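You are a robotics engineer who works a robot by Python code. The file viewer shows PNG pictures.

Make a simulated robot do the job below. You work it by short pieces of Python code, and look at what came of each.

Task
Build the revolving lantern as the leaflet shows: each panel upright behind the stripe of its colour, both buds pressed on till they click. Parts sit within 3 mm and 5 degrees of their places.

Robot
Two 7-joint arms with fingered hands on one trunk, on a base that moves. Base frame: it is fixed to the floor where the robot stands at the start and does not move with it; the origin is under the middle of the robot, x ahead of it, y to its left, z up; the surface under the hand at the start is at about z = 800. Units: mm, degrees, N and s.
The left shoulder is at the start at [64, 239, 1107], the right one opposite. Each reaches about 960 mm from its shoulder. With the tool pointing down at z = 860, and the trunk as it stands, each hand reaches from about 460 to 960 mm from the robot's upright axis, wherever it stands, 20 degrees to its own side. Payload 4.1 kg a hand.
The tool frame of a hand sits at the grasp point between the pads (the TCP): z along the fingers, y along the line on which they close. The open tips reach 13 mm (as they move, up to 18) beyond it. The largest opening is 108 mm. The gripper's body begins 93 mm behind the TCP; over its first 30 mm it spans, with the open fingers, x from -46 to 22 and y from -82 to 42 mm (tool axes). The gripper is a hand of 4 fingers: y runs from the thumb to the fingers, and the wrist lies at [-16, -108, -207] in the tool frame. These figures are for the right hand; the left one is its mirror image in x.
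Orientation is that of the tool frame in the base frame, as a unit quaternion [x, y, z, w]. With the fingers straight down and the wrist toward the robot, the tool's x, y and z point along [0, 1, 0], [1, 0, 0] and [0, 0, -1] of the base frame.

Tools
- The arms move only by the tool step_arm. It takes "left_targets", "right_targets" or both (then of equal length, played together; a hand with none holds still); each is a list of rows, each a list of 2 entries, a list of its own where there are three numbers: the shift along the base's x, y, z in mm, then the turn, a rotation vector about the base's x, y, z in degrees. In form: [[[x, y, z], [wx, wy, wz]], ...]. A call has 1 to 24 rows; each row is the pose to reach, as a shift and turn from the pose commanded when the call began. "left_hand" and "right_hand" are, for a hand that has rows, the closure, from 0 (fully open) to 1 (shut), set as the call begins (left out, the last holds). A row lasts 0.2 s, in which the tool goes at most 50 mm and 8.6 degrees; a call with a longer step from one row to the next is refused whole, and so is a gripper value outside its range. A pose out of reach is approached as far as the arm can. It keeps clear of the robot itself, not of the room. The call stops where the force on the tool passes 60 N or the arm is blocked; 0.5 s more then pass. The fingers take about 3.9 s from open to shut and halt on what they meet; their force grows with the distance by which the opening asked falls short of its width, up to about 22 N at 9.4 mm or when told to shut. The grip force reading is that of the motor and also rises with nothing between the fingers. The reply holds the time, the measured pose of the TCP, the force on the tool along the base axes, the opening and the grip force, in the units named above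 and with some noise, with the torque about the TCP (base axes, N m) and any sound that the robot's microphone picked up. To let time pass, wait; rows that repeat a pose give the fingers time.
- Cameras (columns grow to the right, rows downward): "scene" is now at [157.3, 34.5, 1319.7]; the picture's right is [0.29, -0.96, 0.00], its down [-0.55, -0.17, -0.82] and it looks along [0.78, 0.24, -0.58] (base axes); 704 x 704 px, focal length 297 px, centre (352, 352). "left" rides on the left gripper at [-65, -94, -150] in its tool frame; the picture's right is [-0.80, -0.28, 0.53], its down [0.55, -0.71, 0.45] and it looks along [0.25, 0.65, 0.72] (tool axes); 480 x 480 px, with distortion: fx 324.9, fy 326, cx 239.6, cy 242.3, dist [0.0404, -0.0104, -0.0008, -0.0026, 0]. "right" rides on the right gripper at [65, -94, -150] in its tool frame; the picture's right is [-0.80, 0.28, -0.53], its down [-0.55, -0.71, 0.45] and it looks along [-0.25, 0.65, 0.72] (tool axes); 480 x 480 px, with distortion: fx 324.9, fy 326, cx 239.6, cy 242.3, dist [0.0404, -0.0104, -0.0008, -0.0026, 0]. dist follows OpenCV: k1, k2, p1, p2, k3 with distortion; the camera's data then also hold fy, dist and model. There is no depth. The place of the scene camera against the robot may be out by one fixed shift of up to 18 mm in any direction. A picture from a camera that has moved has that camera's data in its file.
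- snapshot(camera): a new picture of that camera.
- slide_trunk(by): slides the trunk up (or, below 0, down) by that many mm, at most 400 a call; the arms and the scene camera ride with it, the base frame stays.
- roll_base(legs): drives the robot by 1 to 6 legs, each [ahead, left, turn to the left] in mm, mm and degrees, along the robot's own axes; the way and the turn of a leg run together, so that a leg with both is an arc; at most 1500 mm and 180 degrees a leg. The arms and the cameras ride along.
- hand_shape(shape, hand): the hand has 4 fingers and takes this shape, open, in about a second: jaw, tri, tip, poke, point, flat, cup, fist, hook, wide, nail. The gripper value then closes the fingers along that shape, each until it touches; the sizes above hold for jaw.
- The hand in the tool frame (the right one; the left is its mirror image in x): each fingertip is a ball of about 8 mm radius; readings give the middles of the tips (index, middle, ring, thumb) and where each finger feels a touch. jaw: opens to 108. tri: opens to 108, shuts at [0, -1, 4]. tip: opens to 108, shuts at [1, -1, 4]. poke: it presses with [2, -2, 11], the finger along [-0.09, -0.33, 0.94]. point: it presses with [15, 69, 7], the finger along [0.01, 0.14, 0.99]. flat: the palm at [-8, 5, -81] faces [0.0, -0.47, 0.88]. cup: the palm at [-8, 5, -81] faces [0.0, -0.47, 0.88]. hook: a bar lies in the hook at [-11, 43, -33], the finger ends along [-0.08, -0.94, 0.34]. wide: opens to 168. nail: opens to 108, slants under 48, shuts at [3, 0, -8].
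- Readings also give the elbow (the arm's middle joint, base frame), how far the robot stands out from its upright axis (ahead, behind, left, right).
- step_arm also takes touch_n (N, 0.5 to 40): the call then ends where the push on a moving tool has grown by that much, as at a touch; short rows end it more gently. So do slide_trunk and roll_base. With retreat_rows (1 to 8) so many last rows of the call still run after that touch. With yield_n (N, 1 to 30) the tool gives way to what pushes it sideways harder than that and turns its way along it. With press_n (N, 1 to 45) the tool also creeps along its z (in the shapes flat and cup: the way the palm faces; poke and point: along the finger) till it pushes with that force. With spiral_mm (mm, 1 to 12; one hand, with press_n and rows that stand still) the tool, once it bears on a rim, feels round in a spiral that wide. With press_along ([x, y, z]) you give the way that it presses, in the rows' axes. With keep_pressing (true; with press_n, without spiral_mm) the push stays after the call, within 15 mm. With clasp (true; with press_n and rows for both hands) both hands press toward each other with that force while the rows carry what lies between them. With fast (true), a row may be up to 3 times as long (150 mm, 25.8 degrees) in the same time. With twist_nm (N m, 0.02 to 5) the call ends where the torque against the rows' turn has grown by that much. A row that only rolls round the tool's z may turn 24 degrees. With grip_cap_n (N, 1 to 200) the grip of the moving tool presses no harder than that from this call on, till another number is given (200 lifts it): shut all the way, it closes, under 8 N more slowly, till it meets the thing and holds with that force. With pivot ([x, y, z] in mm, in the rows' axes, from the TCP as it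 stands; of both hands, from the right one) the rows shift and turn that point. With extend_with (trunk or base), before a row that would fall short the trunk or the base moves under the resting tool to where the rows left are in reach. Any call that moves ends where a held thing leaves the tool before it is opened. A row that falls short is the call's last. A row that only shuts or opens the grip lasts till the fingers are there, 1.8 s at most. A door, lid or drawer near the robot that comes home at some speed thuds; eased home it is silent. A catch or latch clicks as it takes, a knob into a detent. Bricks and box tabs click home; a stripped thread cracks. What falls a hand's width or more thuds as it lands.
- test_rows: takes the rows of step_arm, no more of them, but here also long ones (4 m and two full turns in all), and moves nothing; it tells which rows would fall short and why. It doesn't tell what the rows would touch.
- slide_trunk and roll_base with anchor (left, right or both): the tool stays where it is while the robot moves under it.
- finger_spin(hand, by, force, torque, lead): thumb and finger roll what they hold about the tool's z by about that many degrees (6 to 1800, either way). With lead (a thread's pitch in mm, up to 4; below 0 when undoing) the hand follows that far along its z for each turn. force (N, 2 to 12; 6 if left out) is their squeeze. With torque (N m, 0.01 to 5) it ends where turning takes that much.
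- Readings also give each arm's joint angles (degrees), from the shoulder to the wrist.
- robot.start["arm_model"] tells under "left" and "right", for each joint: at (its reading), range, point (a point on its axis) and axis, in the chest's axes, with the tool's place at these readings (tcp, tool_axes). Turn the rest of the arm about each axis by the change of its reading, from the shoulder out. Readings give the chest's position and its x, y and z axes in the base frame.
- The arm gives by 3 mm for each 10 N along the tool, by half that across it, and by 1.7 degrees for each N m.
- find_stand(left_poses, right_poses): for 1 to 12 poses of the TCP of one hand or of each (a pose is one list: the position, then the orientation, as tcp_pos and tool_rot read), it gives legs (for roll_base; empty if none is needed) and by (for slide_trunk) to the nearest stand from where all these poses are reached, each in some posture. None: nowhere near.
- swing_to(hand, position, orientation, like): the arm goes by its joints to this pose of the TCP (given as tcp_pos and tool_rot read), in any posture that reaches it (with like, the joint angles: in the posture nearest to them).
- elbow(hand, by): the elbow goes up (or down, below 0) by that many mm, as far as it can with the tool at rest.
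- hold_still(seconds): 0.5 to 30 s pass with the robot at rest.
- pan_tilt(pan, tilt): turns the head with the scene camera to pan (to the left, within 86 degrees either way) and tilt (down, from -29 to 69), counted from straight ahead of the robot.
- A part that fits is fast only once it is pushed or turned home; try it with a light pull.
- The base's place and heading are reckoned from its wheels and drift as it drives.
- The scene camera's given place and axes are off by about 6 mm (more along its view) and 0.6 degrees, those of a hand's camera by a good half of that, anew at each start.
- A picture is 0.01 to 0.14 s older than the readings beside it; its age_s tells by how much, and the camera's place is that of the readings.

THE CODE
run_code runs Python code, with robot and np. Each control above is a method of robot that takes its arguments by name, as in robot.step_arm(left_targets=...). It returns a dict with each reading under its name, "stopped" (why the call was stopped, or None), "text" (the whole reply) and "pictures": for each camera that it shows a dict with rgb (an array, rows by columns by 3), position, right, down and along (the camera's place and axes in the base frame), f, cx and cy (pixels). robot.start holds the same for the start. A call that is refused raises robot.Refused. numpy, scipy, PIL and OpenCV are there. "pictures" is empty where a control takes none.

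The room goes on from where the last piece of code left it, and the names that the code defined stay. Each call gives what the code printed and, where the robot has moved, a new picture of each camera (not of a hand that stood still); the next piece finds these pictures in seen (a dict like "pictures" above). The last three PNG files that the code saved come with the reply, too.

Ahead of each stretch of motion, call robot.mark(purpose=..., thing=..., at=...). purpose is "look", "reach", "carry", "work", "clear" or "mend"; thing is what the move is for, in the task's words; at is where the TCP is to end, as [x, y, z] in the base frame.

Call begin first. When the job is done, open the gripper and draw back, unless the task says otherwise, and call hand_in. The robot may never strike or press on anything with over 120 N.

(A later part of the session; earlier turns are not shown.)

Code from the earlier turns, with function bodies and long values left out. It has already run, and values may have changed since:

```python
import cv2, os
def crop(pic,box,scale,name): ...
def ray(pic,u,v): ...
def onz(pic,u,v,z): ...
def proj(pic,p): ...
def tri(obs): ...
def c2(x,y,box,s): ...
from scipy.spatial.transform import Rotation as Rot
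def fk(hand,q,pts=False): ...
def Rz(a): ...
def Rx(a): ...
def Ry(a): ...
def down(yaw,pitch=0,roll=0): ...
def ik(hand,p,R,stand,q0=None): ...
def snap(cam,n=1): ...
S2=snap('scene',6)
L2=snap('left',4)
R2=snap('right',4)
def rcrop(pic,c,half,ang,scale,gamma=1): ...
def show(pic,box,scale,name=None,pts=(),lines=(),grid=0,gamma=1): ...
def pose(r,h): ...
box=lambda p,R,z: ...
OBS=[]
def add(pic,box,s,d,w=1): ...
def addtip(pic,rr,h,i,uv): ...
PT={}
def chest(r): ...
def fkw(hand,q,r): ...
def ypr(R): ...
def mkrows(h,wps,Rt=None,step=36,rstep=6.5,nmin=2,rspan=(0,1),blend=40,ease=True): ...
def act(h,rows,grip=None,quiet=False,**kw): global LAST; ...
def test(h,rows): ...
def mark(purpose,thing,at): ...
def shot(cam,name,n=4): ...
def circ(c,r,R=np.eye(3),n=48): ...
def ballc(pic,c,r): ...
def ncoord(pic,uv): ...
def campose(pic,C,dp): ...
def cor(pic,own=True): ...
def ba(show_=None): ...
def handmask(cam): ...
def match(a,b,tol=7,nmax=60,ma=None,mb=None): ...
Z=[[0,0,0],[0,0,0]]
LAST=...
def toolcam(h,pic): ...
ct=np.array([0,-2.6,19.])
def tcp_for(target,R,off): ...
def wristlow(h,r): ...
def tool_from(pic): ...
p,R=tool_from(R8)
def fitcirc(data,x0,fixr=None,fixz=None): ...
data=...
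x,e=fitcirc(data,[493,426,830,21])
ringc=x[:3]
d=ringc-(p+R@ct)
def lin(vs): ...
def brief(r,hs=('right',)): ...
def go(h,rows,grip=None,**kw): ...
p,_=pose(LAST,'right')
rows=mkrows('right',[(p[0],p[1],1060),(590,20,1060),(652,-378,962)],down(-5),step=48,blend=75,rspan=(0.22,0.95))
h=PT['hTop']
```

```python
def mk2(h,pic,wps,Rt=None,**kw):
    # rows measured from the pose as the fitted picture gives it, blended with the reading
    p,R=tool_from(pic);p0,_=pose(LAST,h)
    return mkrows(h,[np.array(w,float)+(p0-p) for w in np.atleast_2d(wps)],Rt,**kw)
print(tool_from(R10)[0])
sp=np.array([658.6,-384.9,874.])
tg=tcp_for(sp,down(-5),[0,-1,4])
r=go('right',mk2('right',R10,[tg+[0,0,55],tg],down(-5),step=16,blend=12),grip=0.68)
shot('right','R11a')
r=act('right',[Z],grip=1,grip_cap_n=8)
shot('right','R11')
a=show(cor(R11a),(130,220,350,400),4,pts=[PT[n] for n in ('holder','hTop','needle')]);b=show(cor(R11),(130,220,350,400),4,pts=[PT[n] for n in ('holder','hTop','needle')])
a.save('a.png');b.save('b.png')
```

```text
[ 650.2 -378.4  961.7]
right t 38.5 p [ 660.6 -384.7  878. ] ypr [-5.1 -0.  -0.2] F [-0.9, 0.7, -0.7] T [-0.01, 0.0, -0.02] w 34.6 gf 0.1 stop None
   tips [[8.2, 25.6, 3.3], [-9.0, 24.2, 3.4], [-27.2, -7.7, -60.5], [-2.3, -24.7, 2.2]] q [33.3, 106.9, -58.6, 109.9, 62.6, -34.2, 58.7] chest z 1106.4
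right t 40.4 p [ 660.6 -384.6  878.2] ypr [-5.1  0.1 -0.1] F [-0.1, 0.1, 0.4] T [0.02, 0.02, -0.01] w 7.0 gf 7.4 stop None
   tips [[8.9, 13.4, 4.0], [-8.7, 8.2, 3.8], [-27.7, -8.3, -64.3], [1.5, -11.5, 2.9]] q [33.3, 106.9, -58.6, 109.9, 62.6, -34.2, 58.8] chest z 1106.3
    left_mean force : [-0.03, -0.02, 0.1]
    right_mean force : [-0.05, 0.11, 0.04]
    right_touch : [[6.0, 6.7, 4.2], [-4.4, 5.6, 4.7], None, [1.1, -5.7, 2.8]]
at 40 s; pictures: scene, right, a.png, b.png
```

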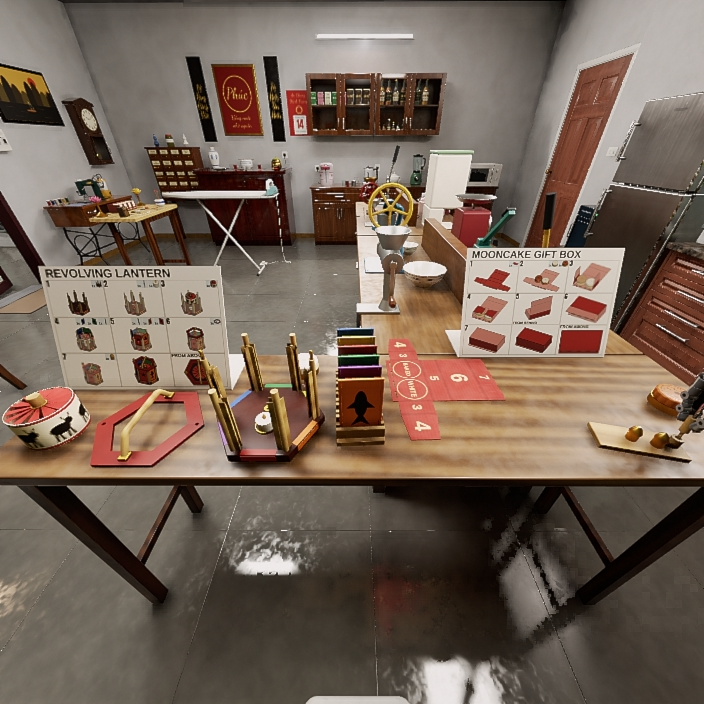

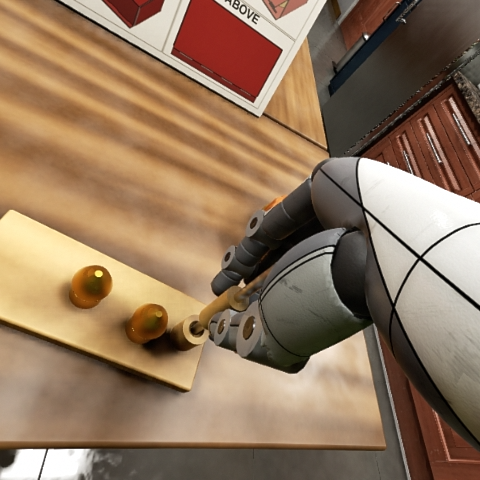

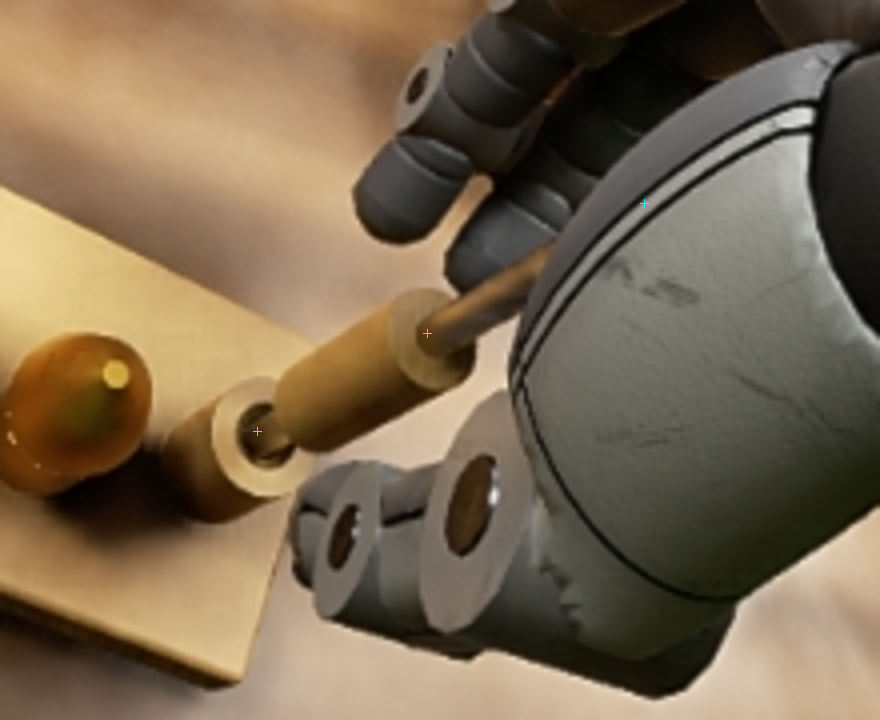

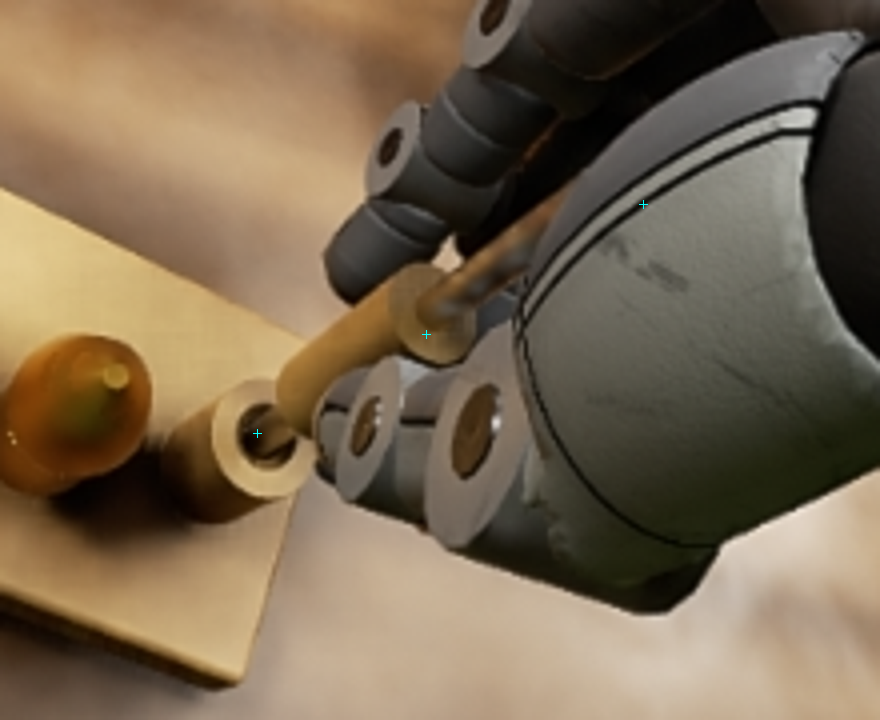

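```python
add(R11a,(130,220),4,dict(hTop=(431,339),holder=(264,436),bud2=(116,373),trayFR=(243,680)))
match(R10,R11a)
def chain(h,pre,wps,Rt=None,**kw):
    # pre: list of shifts (slow straight rows), then a blended path from their end
    global LAST
    keep=LAST;p0,_=pose(LAST,h);e=np.array(pre[-1],float)
    LAST=dict(keep);LAST[h+'_tcp_pos']=p0+e
    try: rows=mkrows(h,wps,Rt,**kw)
    finally: LAST=keep
    return lin(pre)+[[(np.array(a)+e).tolist(),b] for a,b in rows]
so=PT['socket']
mark("carry","spindle",(so[0],so[1],891))
rows=chain('right',[(0,0,6),(0,0,15),(0,0,27)],[(660,-384,990),(590,60,1095),(so[0],so[1],1090)],down(50),step=49,blend=100,rspan=(0.1,0.95))
print(len(rows),max(np.linalg.norm(np.diff([a for a,b in rows],axis=0),axis=1)))
if len(rows)<=24:
    r=go('right',rows)
    shot('right','R12');shot('scene','S12',6)
    show(cor(R12),(100,240,280,400),6,'a.png',grid=20,pts=[so])
    c=proj(cor(S12),pose(r,'right')[0]).astype(int)
    show(cor(S12),(c[0]-45,c[1]-50,c[0]+45,c[1]+60),9,'b.png',grid=10);print(c)
```

```text
matches R10 R11a 60
24 47.079597233340365
right t 46.4 p [ 525.5  435.4 1090. ] ypr [50.2 -0.4  0.4] F [-0.4, -0.8, -0.3] T [0.03, 0.03, 0.0] w 4.5 gf 7.7 stop None
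   tips [[8.9, 13.0, 5.3], [-9.4, 6.3, 4.4], [-27.3, -4.3, -71.2], [1.0, -11.4, 2.5]] q [98.0, 21.3, -61.0, 94.0, 68.2, -80.8, 57.9] chest z 1106.9
    right_touch : [[7.1, 8.7, 3.9], [-3.9, 6.0, 3.3], None, [1.0, -4.9, 4.1]]
[244 303]
at 46 s; pictures: scene, right, a.png, b.png
```

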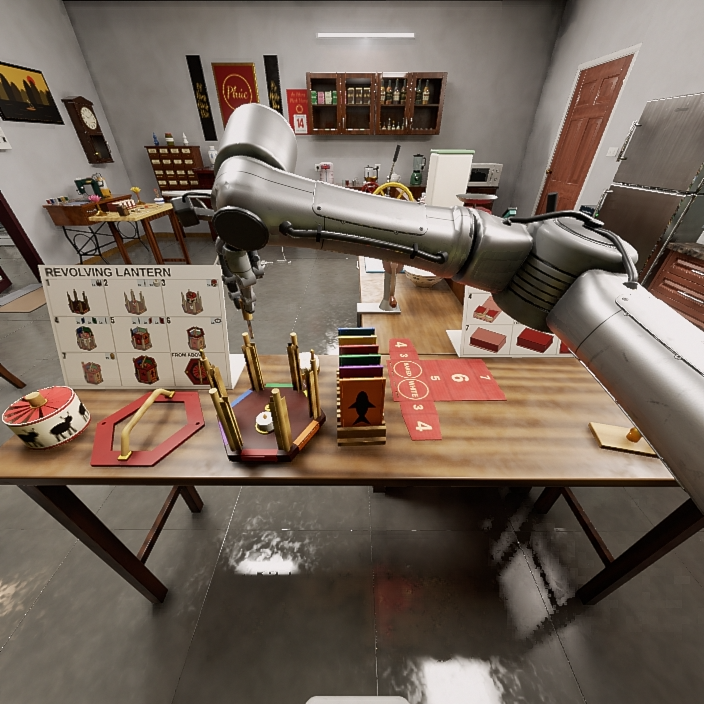

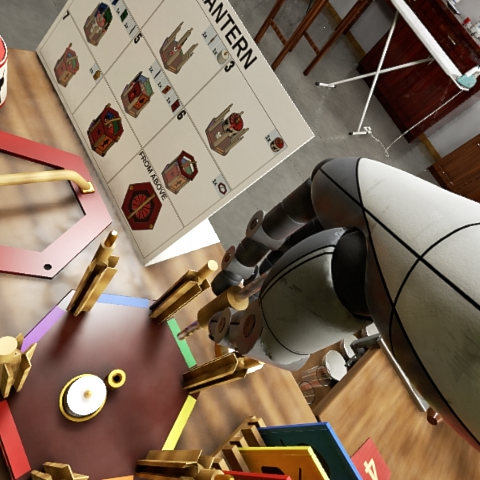

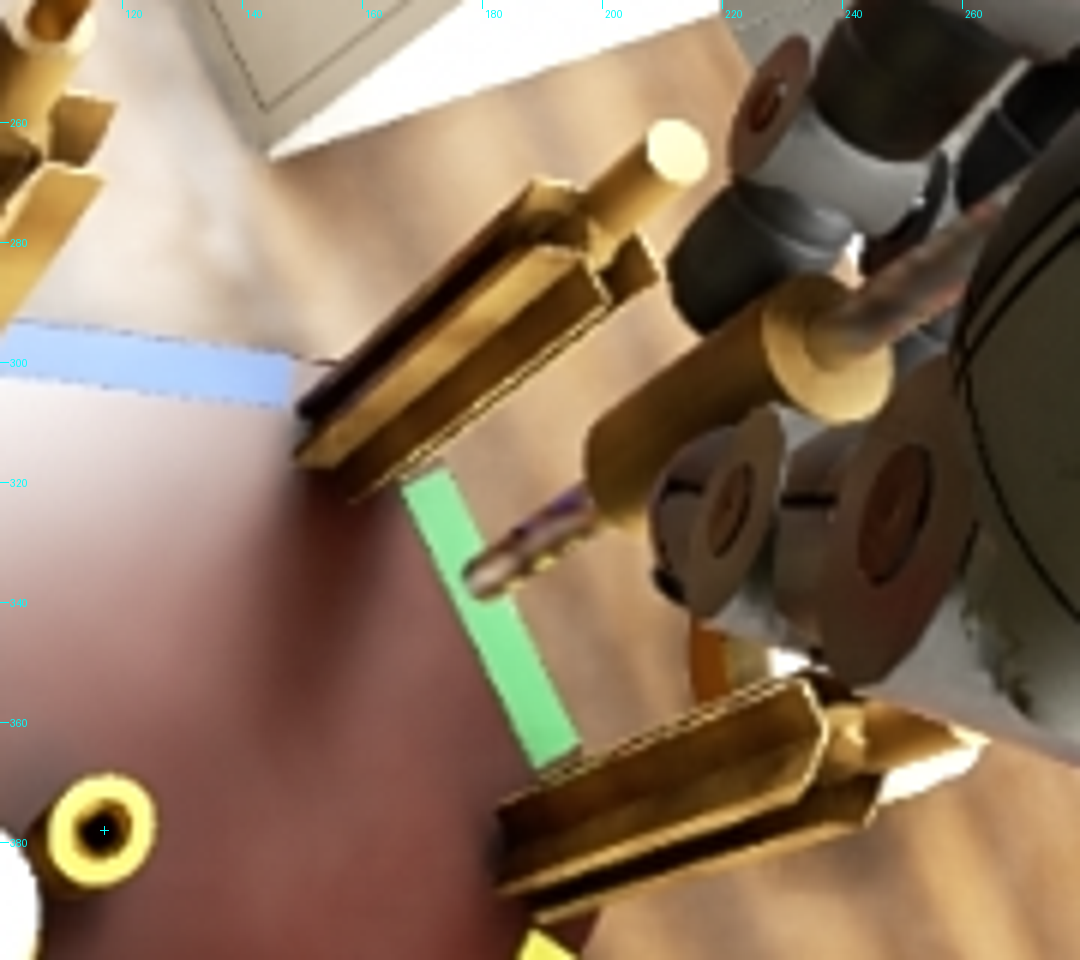

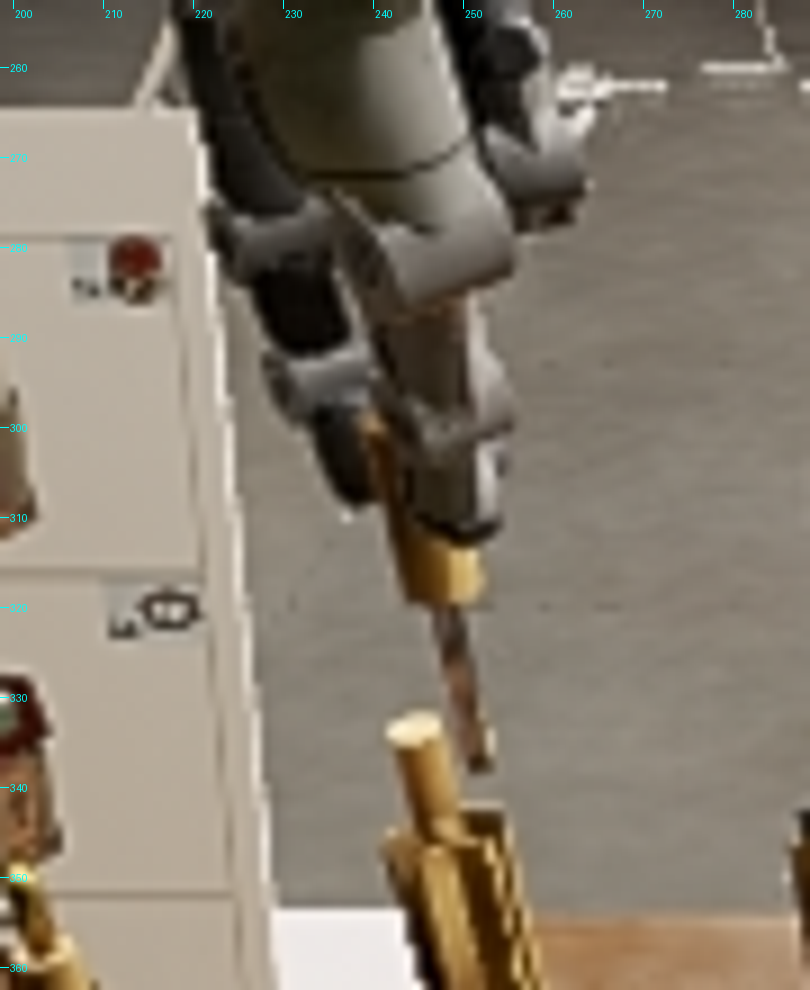

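```python
add(R12,(100,240),6,dict(socket=(102,830),postBL=(677,152),foot12=(481,581)))
add(R12,(0,0),1,dict(holeR=(47,266),postFL=(6.5,346),pinL=(114,233.5)),.6)
add(S12,(199,253),9,dict(foot12=(481,766),postBL=(414,732),pinL=(20,874)))
def copyobs(src,dst,names,half=5):
    g=lambda p:cv2.cvtColor(p['rgb'],cv2.COLOR_RGB2GRAY)
    o=[(n,uv) for p,n,uv,w in OBS if p is src and n in names]
    a=np.float32([uv for n,uv in o]).reshape(-1,1,2)
    b,st,er=cv2.calcOpticalFlowPyrLK(g(src),g(dst),a,None,winSize=(2*half+1,)*2,maxLevel=1)
    have={n for p,n,uv,w in OBS if p is dst};k=0
    for (n,uv),q,s_,e_ in zip(o,b.reshape(-1,2),st.ravel(),er.ravel()):
        if s_ and e_<14 and np.linalg.norm(q-uv)<4 and n not in have: OBS.append((dst,n,np.array(q,float),1));k+=1
    print('copied',k)
copyobs(S2,S12,['postFL','postFR','postBR','pinR','holeR','trayFL','blueTL','blueTR'])
match(R7,R12)
ek=ba(['socket','foot12','postBL','postBR','postFL','postFR','pinL','pinR','bud1','bud2'])
p,R=tool_from(R12);tc=toolcam('right',R12);print(p,ypr(R))
print('foot tool',R.T@(PT['foot12']-p))
for z in (62,64,66): print(onz(tc,*c2(481,581,(100,240),6),z))
for z in (-7,-8,-9): print(onz(tc,*c2(827,349,(100,240),6),z))
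pa,Ra=tool_from(R11a);print('hTop before grip',Ra.T@(PT['hTop']-pa))
show(cor(R12),(40,350,140,440),9,'a.png',lines=[circ((495,426.9,849),17.5),circ((495,426.9,827),17.5)])
```

```text
copied 7
matches R7 R12 60
{'scene': [-3.19, 0.98, 2.8, 0.16, 0.23, 0.16], 'left': [-0.02, 3.69, -4.33, 0.15, 0.37, 0.17], 'right': [3.78, -0.4, -2.93, -0.25, 0.2, 0.16], 'shift': [-6.28, 7.34, -7.75], 'odo': [-1.47, 0.71, 0.05]} med px 0.15
  R10 [0.25, 0.02, -0.23, 0.04, -0.05, 0.11]
  R11a [0.12, 0.42, -0.01, 0.09, -0.02, 0.05]
  R12 [0.27, 0.11, 0.24, -0.03, 0.03, -0.0]
  S12 [0.04, 0.17, 0.02, 0.03, -0.01, 0.01]
socket [525.4 434.1 847.5] [0.4 0.4 0.1 0.1]
foot12 [ 523.4  435.7 1024.6] [0. 0.]
postBL [600.1 506.1 976.9] [0.2 0.1 0.4 0.3 0.1 0.2 0.4]
postBR [623.6 405.5 978.1] [0.1 0.3 0.1 0.2 0.1]
postFL [426.5 463.3 976.7] [0.2 0.6 0.3 0.2 0.4 0.3 0.7 0.2]
postFR [451.  363.  976.5] [0.2 0.6 0.2 0.3 0.3 0.1 0.2]
pinL [500.8 534.3 996.7] [0.5 0.1 0.1 0.2 0.6 0.1 0.3 0. ]
pinR [549.6 334.2 997.2] [1.  0.6 0.4 0.6 0.5 0.5]
bud1 [ 658.3 -313.2  847.8] [0.2 0.5 0.4 0.1]
bud2 [ 651.5 -354.3  847.6] [0.5 0.8 0.8 0.3 0.1 0.1]
[ 526.5  436.1 1090.8] [50.2 -0.3  0.3]
foot tool [ 1.8 -2.6 66.3]
[ 3.  -4.4 62. ]
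[ 2.4 -3.5 64. ]
[ 1.9 -2.7 66. ]
[ 0.5  2.8 -7. ]
[ 0.9  2.1 -8. ]
[ 1.4  1.4 -9. ]
hTop before grip [-0.7 -1.1 -7.4]
at 46 s; pictures: a.png
```

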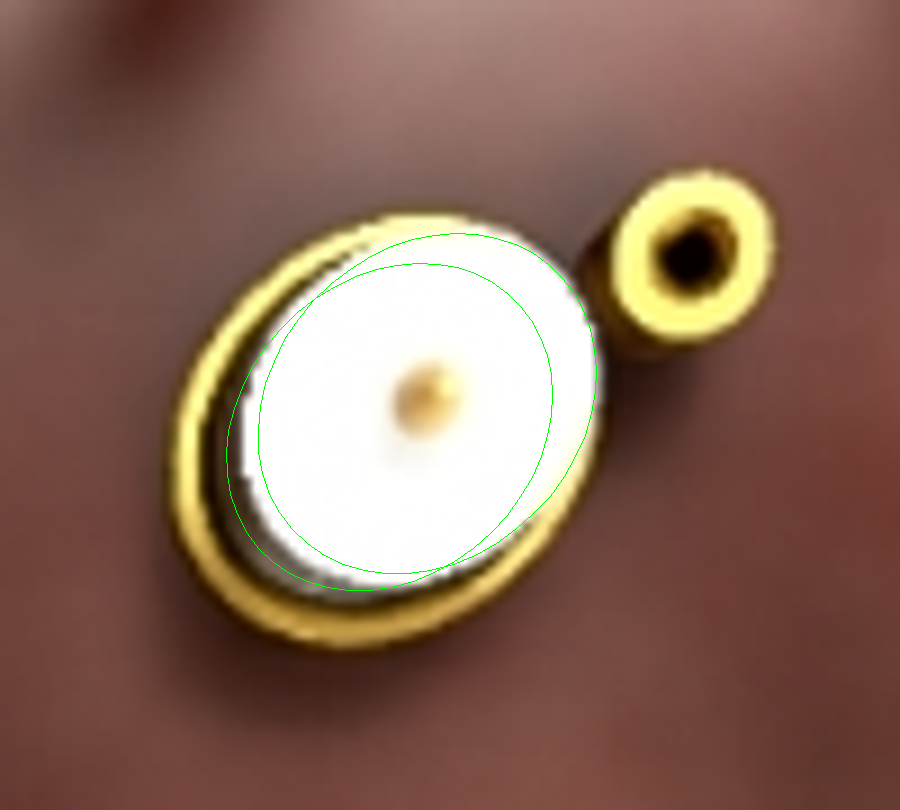

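```python
def upright(yaw,axis_tool):
    a=np.array(axis_tool,float);a/=np.linalg.norm(a)
    q=Rot.align_vectors([[0,0,1.]],[a])[0].as_matrix()
    return down(yaw)@q
foot=np.array([2.1,-3.0,65.3]);axs=foot-[0.7,2.5,-7.4]
Rs=upright(50,axs);so=PT['socket']
r=go('right',mk2('right',R12,[tcp_for(so+[0,0,9],Rs,foot)],Rs,step=24))
shot('right','R13');shot('scene','S13',6)
p,R=pose(r,'right')
show(cor(R13),(140,270,260,370),9,'a.png',grid=20,pts=[so,p+R@foot])
show(cor(S13),(230,360,310,440),12,'b.png',grid=20,pts=[so,p+R@foot])
```

```text
right t 48.9 p [523.6 429.5 921.3] ypr [49.8 -4.2 -1.4] F [0.4, 1.2, 0.5] T [-0.02, 0.0, 0.04] w 4.4 gf 8.6 stop None
   tips [[8.9, 13.0, 5.3], [-9.4, 6.3, 4.4], [-27.3, -4.3, -71.2], [1.0, -11.4, 2.5]] q [82.9, 20.0, -72.9, 102.2, 45.9, -73.4, 67.0] chest z 1102.3
    right_touch : [[6.8, 8.1, 3.8], [-4.2, 6.9, 3.7], None, [0.6, -5.2, 4.1]]
at 49 s; pictures: scene, right, a.png, b.png
```

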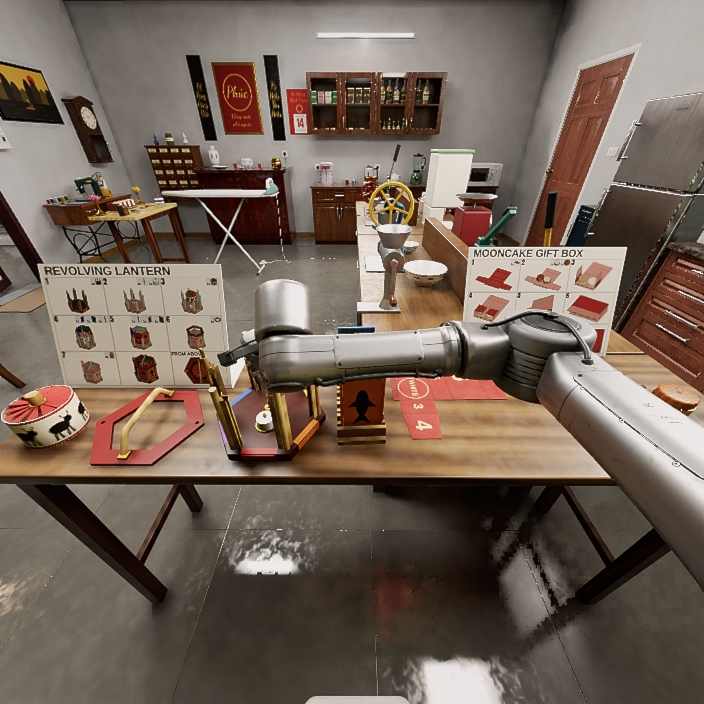

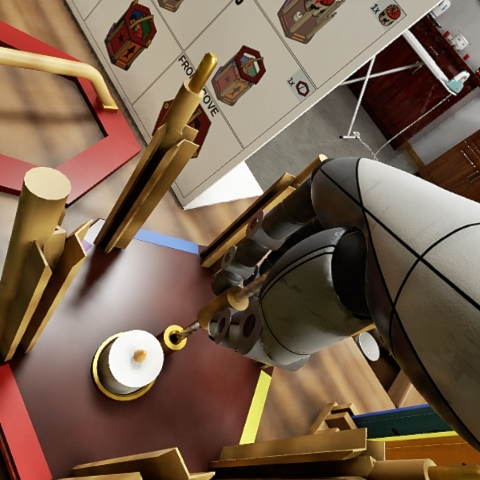

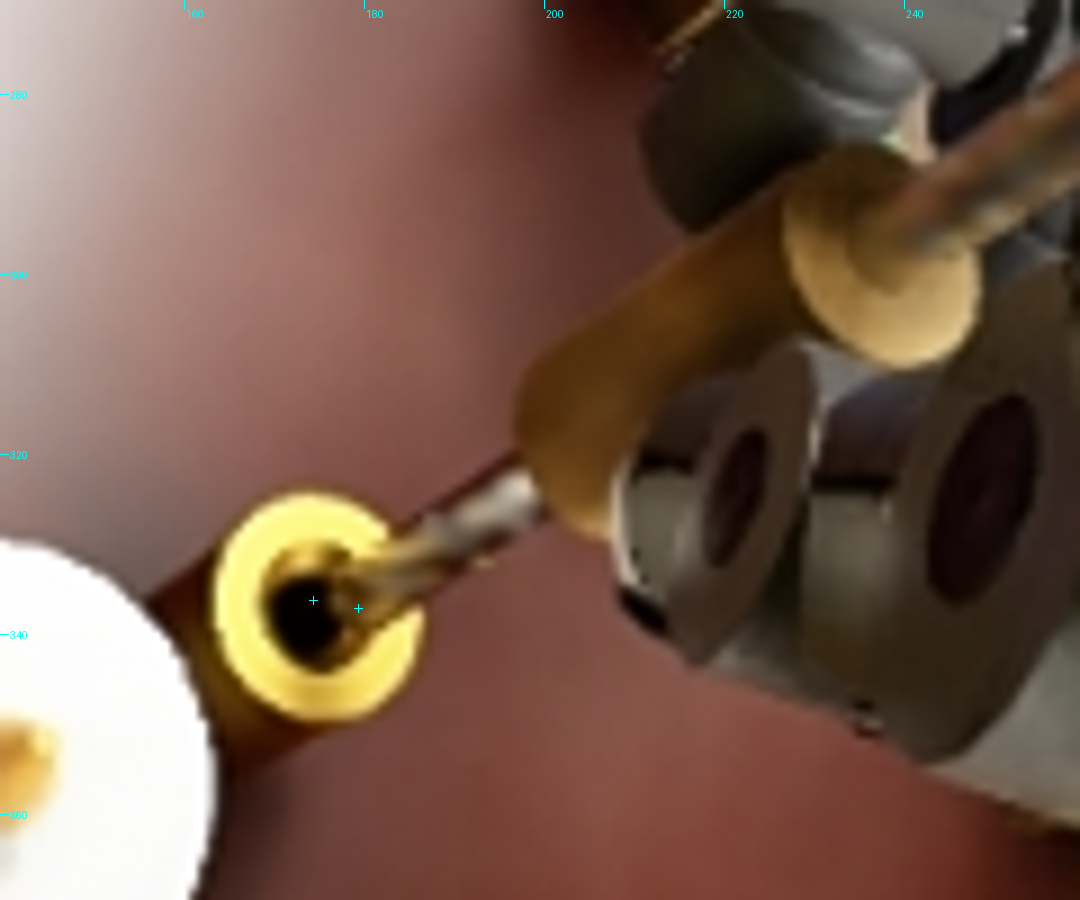

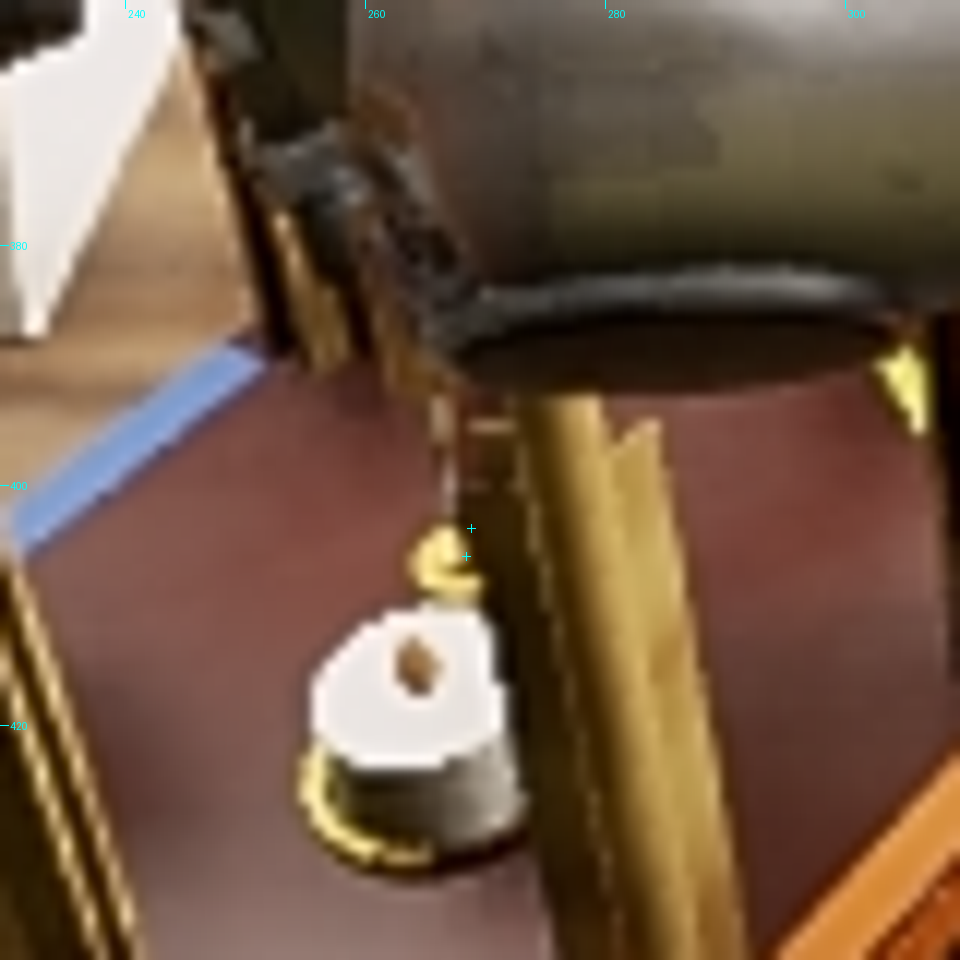

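```python
add(R13,(140,270),9,dict(socket=(319,606)))
add(R13,(0,0),1,dict(postFL=(46.5,183)),.5)
c=cor(R13)
a=onz(c,*c2(319,606,(140,270),9),so[2]);zf=(p+R@foot)[2];b=onz(c,*c2(363,600,(140,270),9),zf)
d=a-b;print(a,b,d);wristlow('right',LAST)
dx,dy=d[:2]
r=act('right',lin([(dx,dy,-1)]+[(dx,dy,-z) for z in (3,5,7,9,11,13,16,19,22,24,26,28,30,32,34)]),touch_n=3.5)
shot('right','R14');shot('scene','S14',6)
p,R=pose(r,'right');print('foot',p+R@foot)
show(cor(R14),(140,270,260,370),9,'a.png',grid=20,pts=[so,p+R@foot])
```

```text
[525.7 433.6 847.5] [524.9 431.7 855.9] [ 0.8  1.9 -8.4]
disk centre [ 376.9  298.3 1055.9] lowest z 1029 forearm [ 487.6  100.6 1076.4] elbow [ 497.6   -9.3 1078.3]
right t 52.6 p [525.5 432.4 893.3] ypr [49.8 -4.1 -1.3] F [-1.4, -0.1, 0.1] T [0.0, -0.04, -0.04] w 5.5 gf 7.5 stop stopped in row 16 (right hand): the force on the tool changed by as much as was asked; the commanded pose now lies on the row's line, as far along as the tool got
   tips [[10.2, 12.6, 3.7], [-9.4, 6.3, 4.4], [-27.3, -4.3, -71.2], [1.0, -11.4, 2.5]] q [80.7, 19.0, -75.3, 100.8, 42.9, -71.3, 67.7] chest z 1105.0
    right_touch : [[7.6, 8.4, 3.4], [-4.1, 5.2, 4.2], None, [0.2, -4.5, 3.5]]
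foot [526.1 434.1 827.9]
at 53 s; pictures: scene, right, a.png
```

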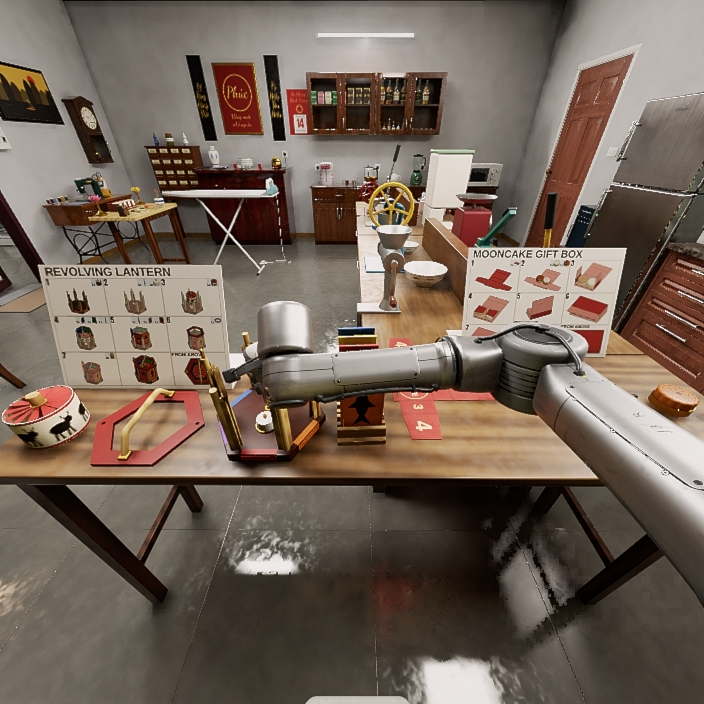

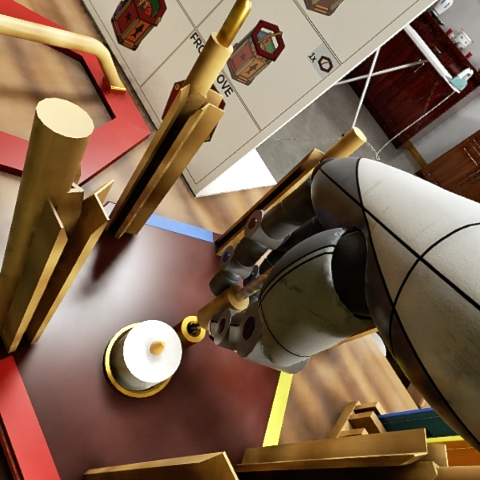

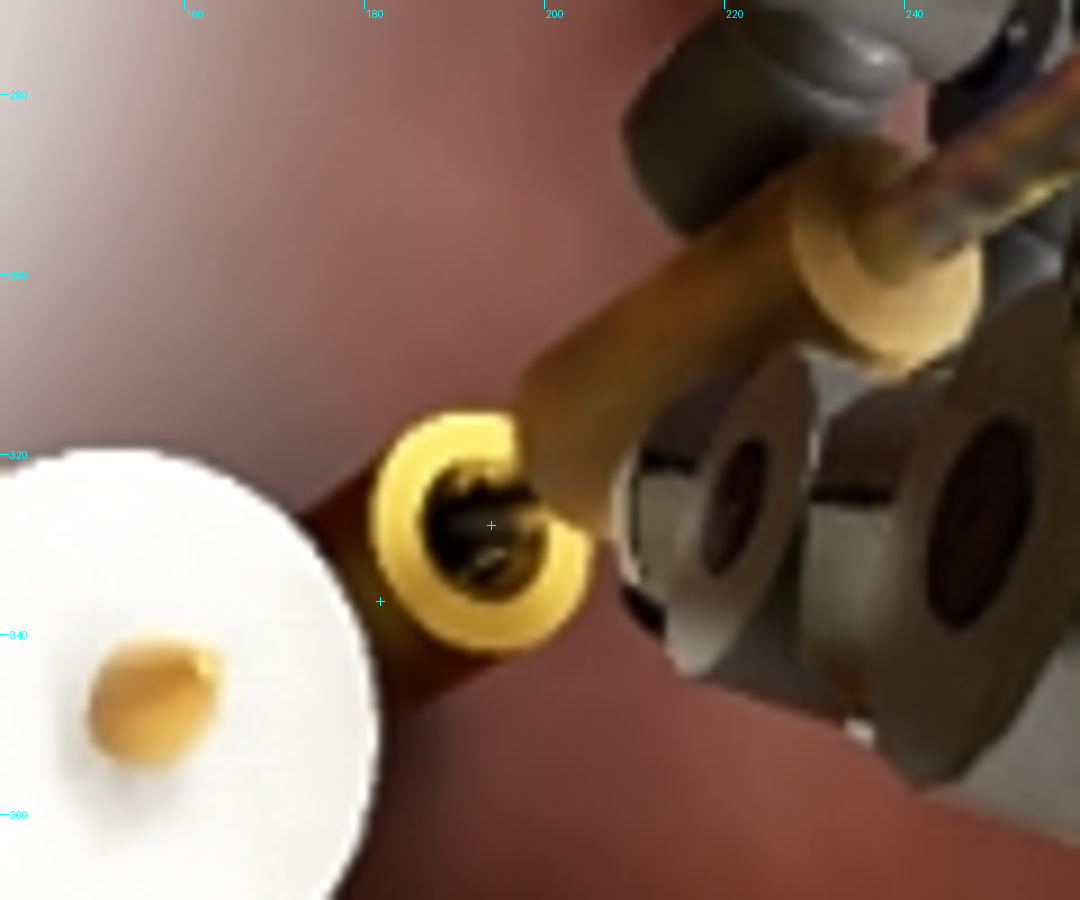

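```python
def both(lrows,rrows,lg=None,rg=None,**kw):
    global LAST
    n=max(len(lrows),len(rrows));lrows=lrows+[lrows[-1]]*(n-len(lrows));rrows=rrows+[rrows[-1]]*(n-len(rrows))
    t=robot.test_rows(left_targets=lrows,right_targets=rrows)
    if 'every row is in reach' not in t: raise Exception(t['text'])
    a={}
    if lg is not None: a['left_hand']=lg
    if rg is not None: a['right_hand']=rg
    r=robot.step_arm(left_targets=lrows,right_targets=rrows,**a,**kw);LAST=r;brief(r,('left','right'));return r
mark("clear","spindle",(525,432,1040))
r=act('right',[Z],grip=0.68)
LAST=robot.hand_shape(shape='tri',hand='left')
kn=PT['knob'];print(kn,PT['blueTL'],PT['blueTR'])
mark("reach","drum",(kn[0],kn[1],890))
p,_=pose(LAST,'right')
rr_=mkrows('right',[(p[0],p[1],1075),(690,275,1040)],down(16),step=30,blend=60,rspan=(0.3,0.95))
lr_=mkrows('left',[(kn[0]-5,kn[1]-5,975)],down(15),nmin=len(rr_))
r=both(lr_,rr_,lg=0.6)
shot('right','R15');shot('scene','S15',6);shot('left','L15')
show(cor(L15),(160,220,400,420),5,'a.png',grid=20,pts=[kn])
show(cor(S15),(200,320,330,460),7,'b.png',grid=20,pts=[so,so+[0,0,100]])
show(cor(R15),(0,240,320,480),4,'c.png',grid=20,pts=[PT[n] for n in ('blueTL','blueTR','yellowTL','yellowTR','redTL','redTR')])
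```

```text
right t 54.2 p [525.7 432.4 892.8] ypr [49.8 -4.2 -1.4] F [-0.4, -0.2, -0.7] T [-0.03, -0.01, 0.02] w 35.4 gf 0.1 stop None
   tips [[10.0, 24.7, 5.3], [-9.9, 25.4, 3.6], [-27.6, -7.5, -59.9], [-1.9, -26.3, 3.4]] q [80.7, 19.0, -75.3, 100.8, 42.8, -71.3, 67.7] chest z 1105.1
    left_mean force : [-0.14, 0.04, -0.08]
    right_mean force : [-0.09, -0.02, 0.41]
[396.1 875.9 897.7] [692.3 324.7 963.5] [715.4 245.4 964.4]
left t 59.3 p [389.4 870.4 976.7] ypr [14.8 -0.   0.2] F [0.3, -0.8, -0.3] T [0.02, -0.02, -0.01] w 43.6 gf 0.0 stop None
   tips [[-10.2, 28.8, 4.6], [10.7, 28.6, 3.8], [27.5, -7.9, -58.9], [1.4, -29.3, 2.7]] q [18.2, 89.3, -5.6, 94.0, 84.0, -65.1, 10.8] chest z 1104.5
right t 59.3 p [ 690.   275.4 1041.8] ypr [16.3 -0.1  0.1] F [-0.3, -0.1, 0.4] T [-0.02, -0.03, 0.03] w 35.3 gf 0.0 stop None
   tips [[10.0, 24.7, 5.3], [-9.9, 25.4, 3.6], [-27.6, -7.5, -59.9], [-1.9, -26.3, 3.4]] q [89.2, 35.7, -64.6, 93.9, 59.6, -87.5, 73.0] chest z 1104.5
at 59 s; pictures: scene, right, left, a.png, b.png, c.png
```

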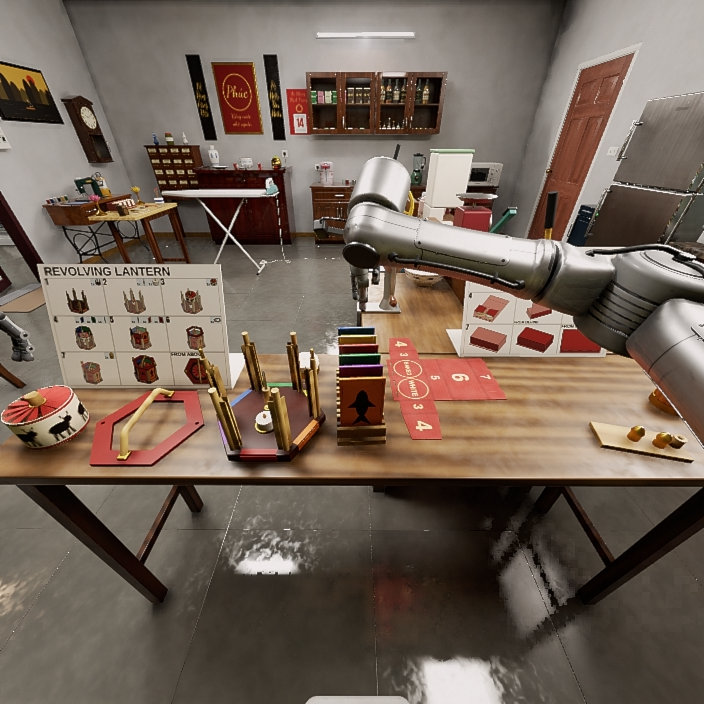

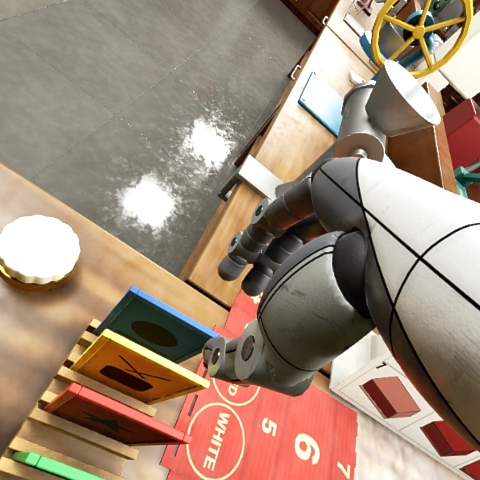

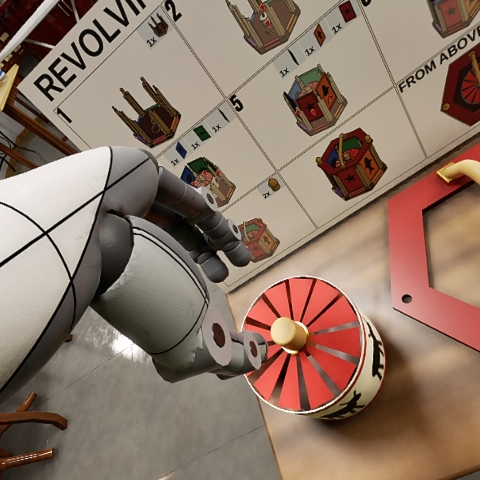

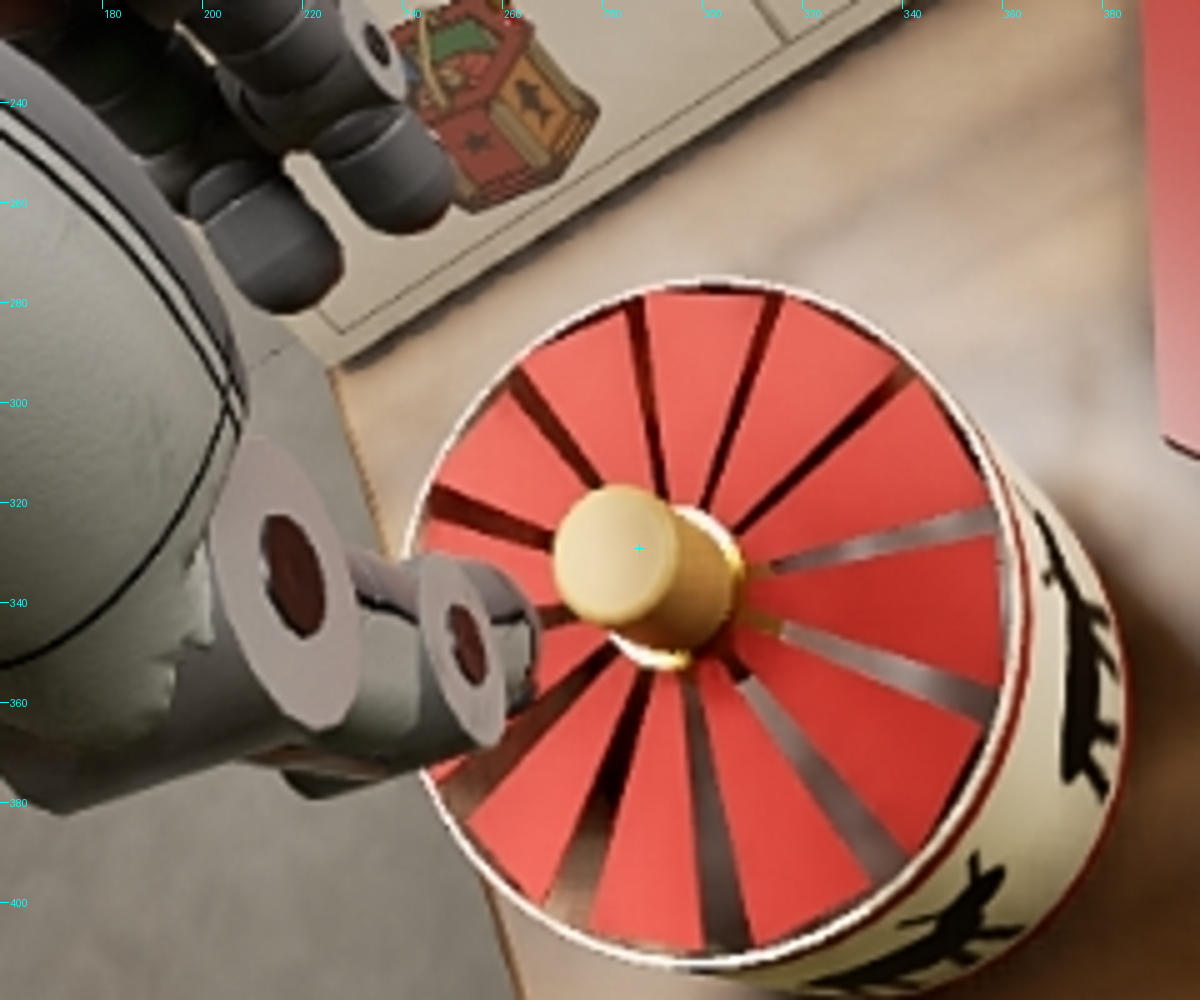

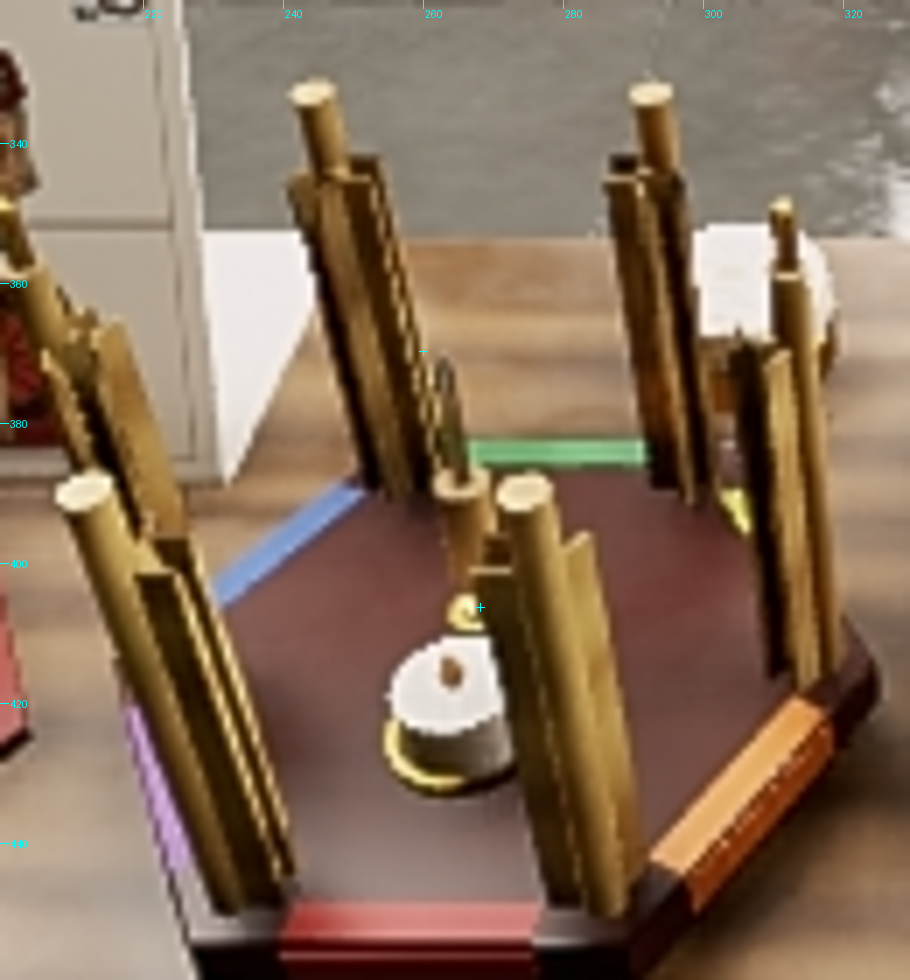

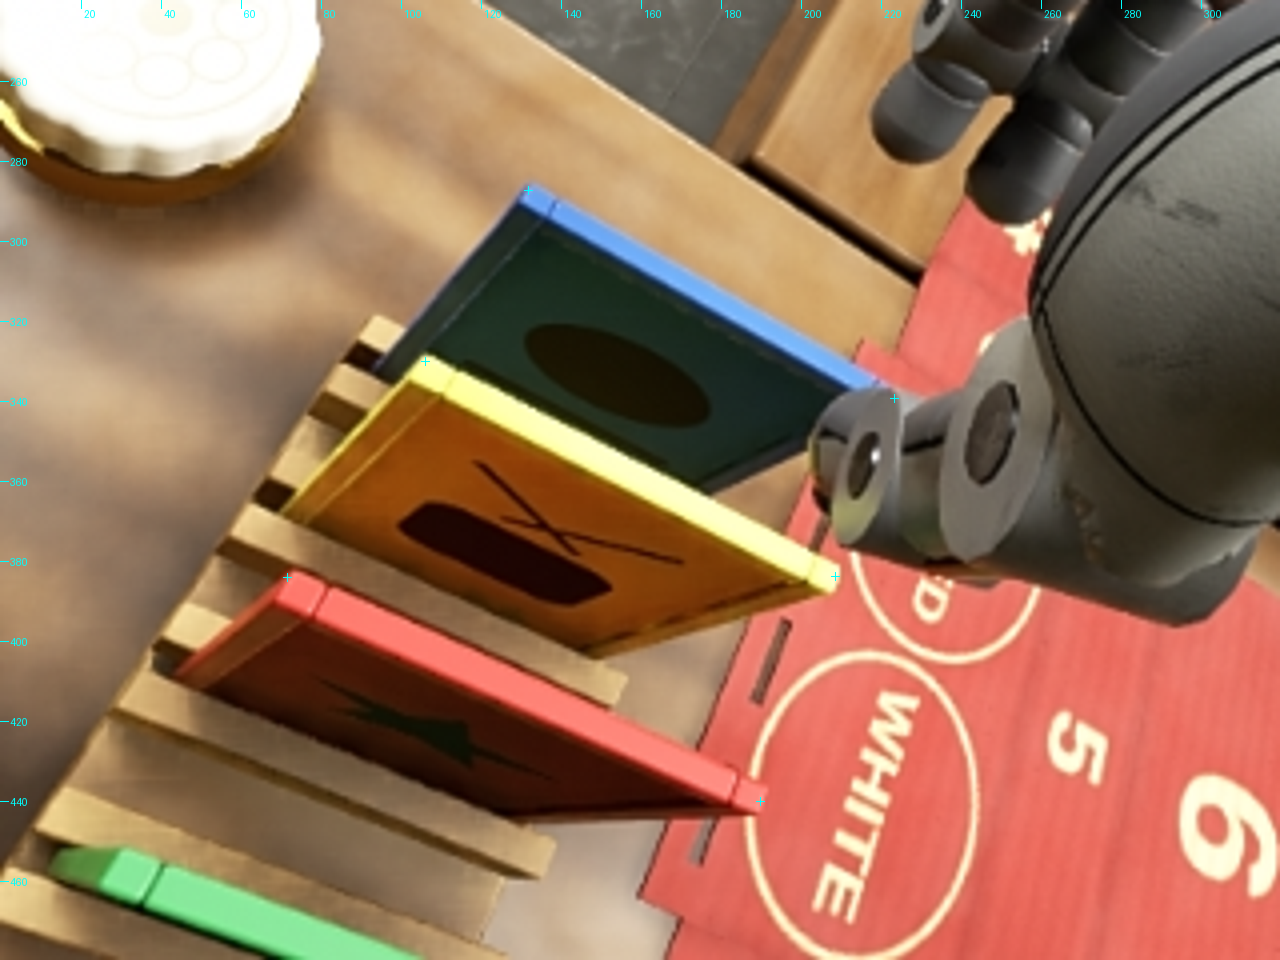

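```python
copyobs(S2,S15,['postFL','postFR','postBR','postBL','pinL','pinR','holeR','trayFL','blueTL','blueTR'])
add(R15,(0,240),4,dict(blueTL=(526,191),yellowTL=(420,364),yellowTR=(837,580),redTL=(288,584),redTR=(763,799)))
OBS[:]=[o for o in OBS if not(o[1]=='knob' and o[0] in (R7,L2))] if False else [o for o in OBS if not(o[1]=='knob' and o[0]['name'] in ('R7','L2'))]
add(L15,(160,220),5,dict(knob=(614,554)))
add(L15,(0,0),1,dict(holeL=(406.5,298.5)),.7)
for i,a in [(0,(400,182)),(1,(287,256))]:
    for k in range(2): addtip(L15,L15['r'],'left',i,c2(*a,(160,220),5))
match(L2,L15);match(R2,R15);match(R12,L15)
ek=ba(['knob','holeL','socket','blueTL','yellowTL','yellowTR','redTL','redTR']);print(ek[-4:])
so=PT['socket']
show(cor(S15),(245,355,290,425),14,'a.png',grid=10,lines=[[so,so+[0,0,100]],circ(so,8.5),circ(so+[0,0,52],7.5)])
show(cor(R7),(90,15,190,125),8,'b.png',grid=10,pts=[PT['knob']])
show(cor(S15),(0,375,100,455),10,'c.png',grid=10,pts=[PT['knob']])
```

```text
copied 8
matches L2 L15 60
matches R2 R15 60
matches R12 L15 18
{'scene': [-3.42, 0.76, 3.17, 0.14, 0.08, 0.08], 'left': [1.21, 5.97, -6.34, -0.01, 0.35, 0.0], 'right': [3.33, -0.2, -3.7, -0.16, 0.19, 0.02], 'shift': [-7.69, 5.69, -7.35], 'odo': [-0.47, 0.19, 0.03]} med px 0.14
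  R13 [-0.35, 0.17, -0.05, 0.02, 0.07, 0.03]
  S15 [0.1, 0.15, 0.04, 0.02, -0.03, 0.01]
  R15 [0.5, 0.06, -0.03, 0.01, 0.02, 0.02]
  L15 [0.67, -0.09, 0.09, -0.13, -0.05, -0.07]
knob [394.4 879.5 895.1] [0.4 0.3 0.1]
holeL [425.7 790.  806.1] [0.3 0.3 0.  0.3 0.4 0.2]
socket [524.5 433.9 847.3] [0.2 0.5 0.1 0.2 0.1]
blueTL [691.8 325.1 963.2] [0.3 0.6 0.1 0.9 0.1 0.  0.4]
yellowTL [657.8 314.8 963.2] [0.3 0.2 0.6 0.3]
yellowTR [681.4 234.8 964.3] [0.3 0.2 0.2]
redTL [623.4 304.3 963. ] [0.3 0.2 0.1 0.9 0.4]
redTR [647.3 224.1 963.5] [0.3 0.2 0.2]
[[ 1.9 -0.2]
 [ 1.9 -0.2]
 [-1.3  1.8]
 [-1.3  1.8]]
at 59 s; pictures: a.png, b.png, c.png
```

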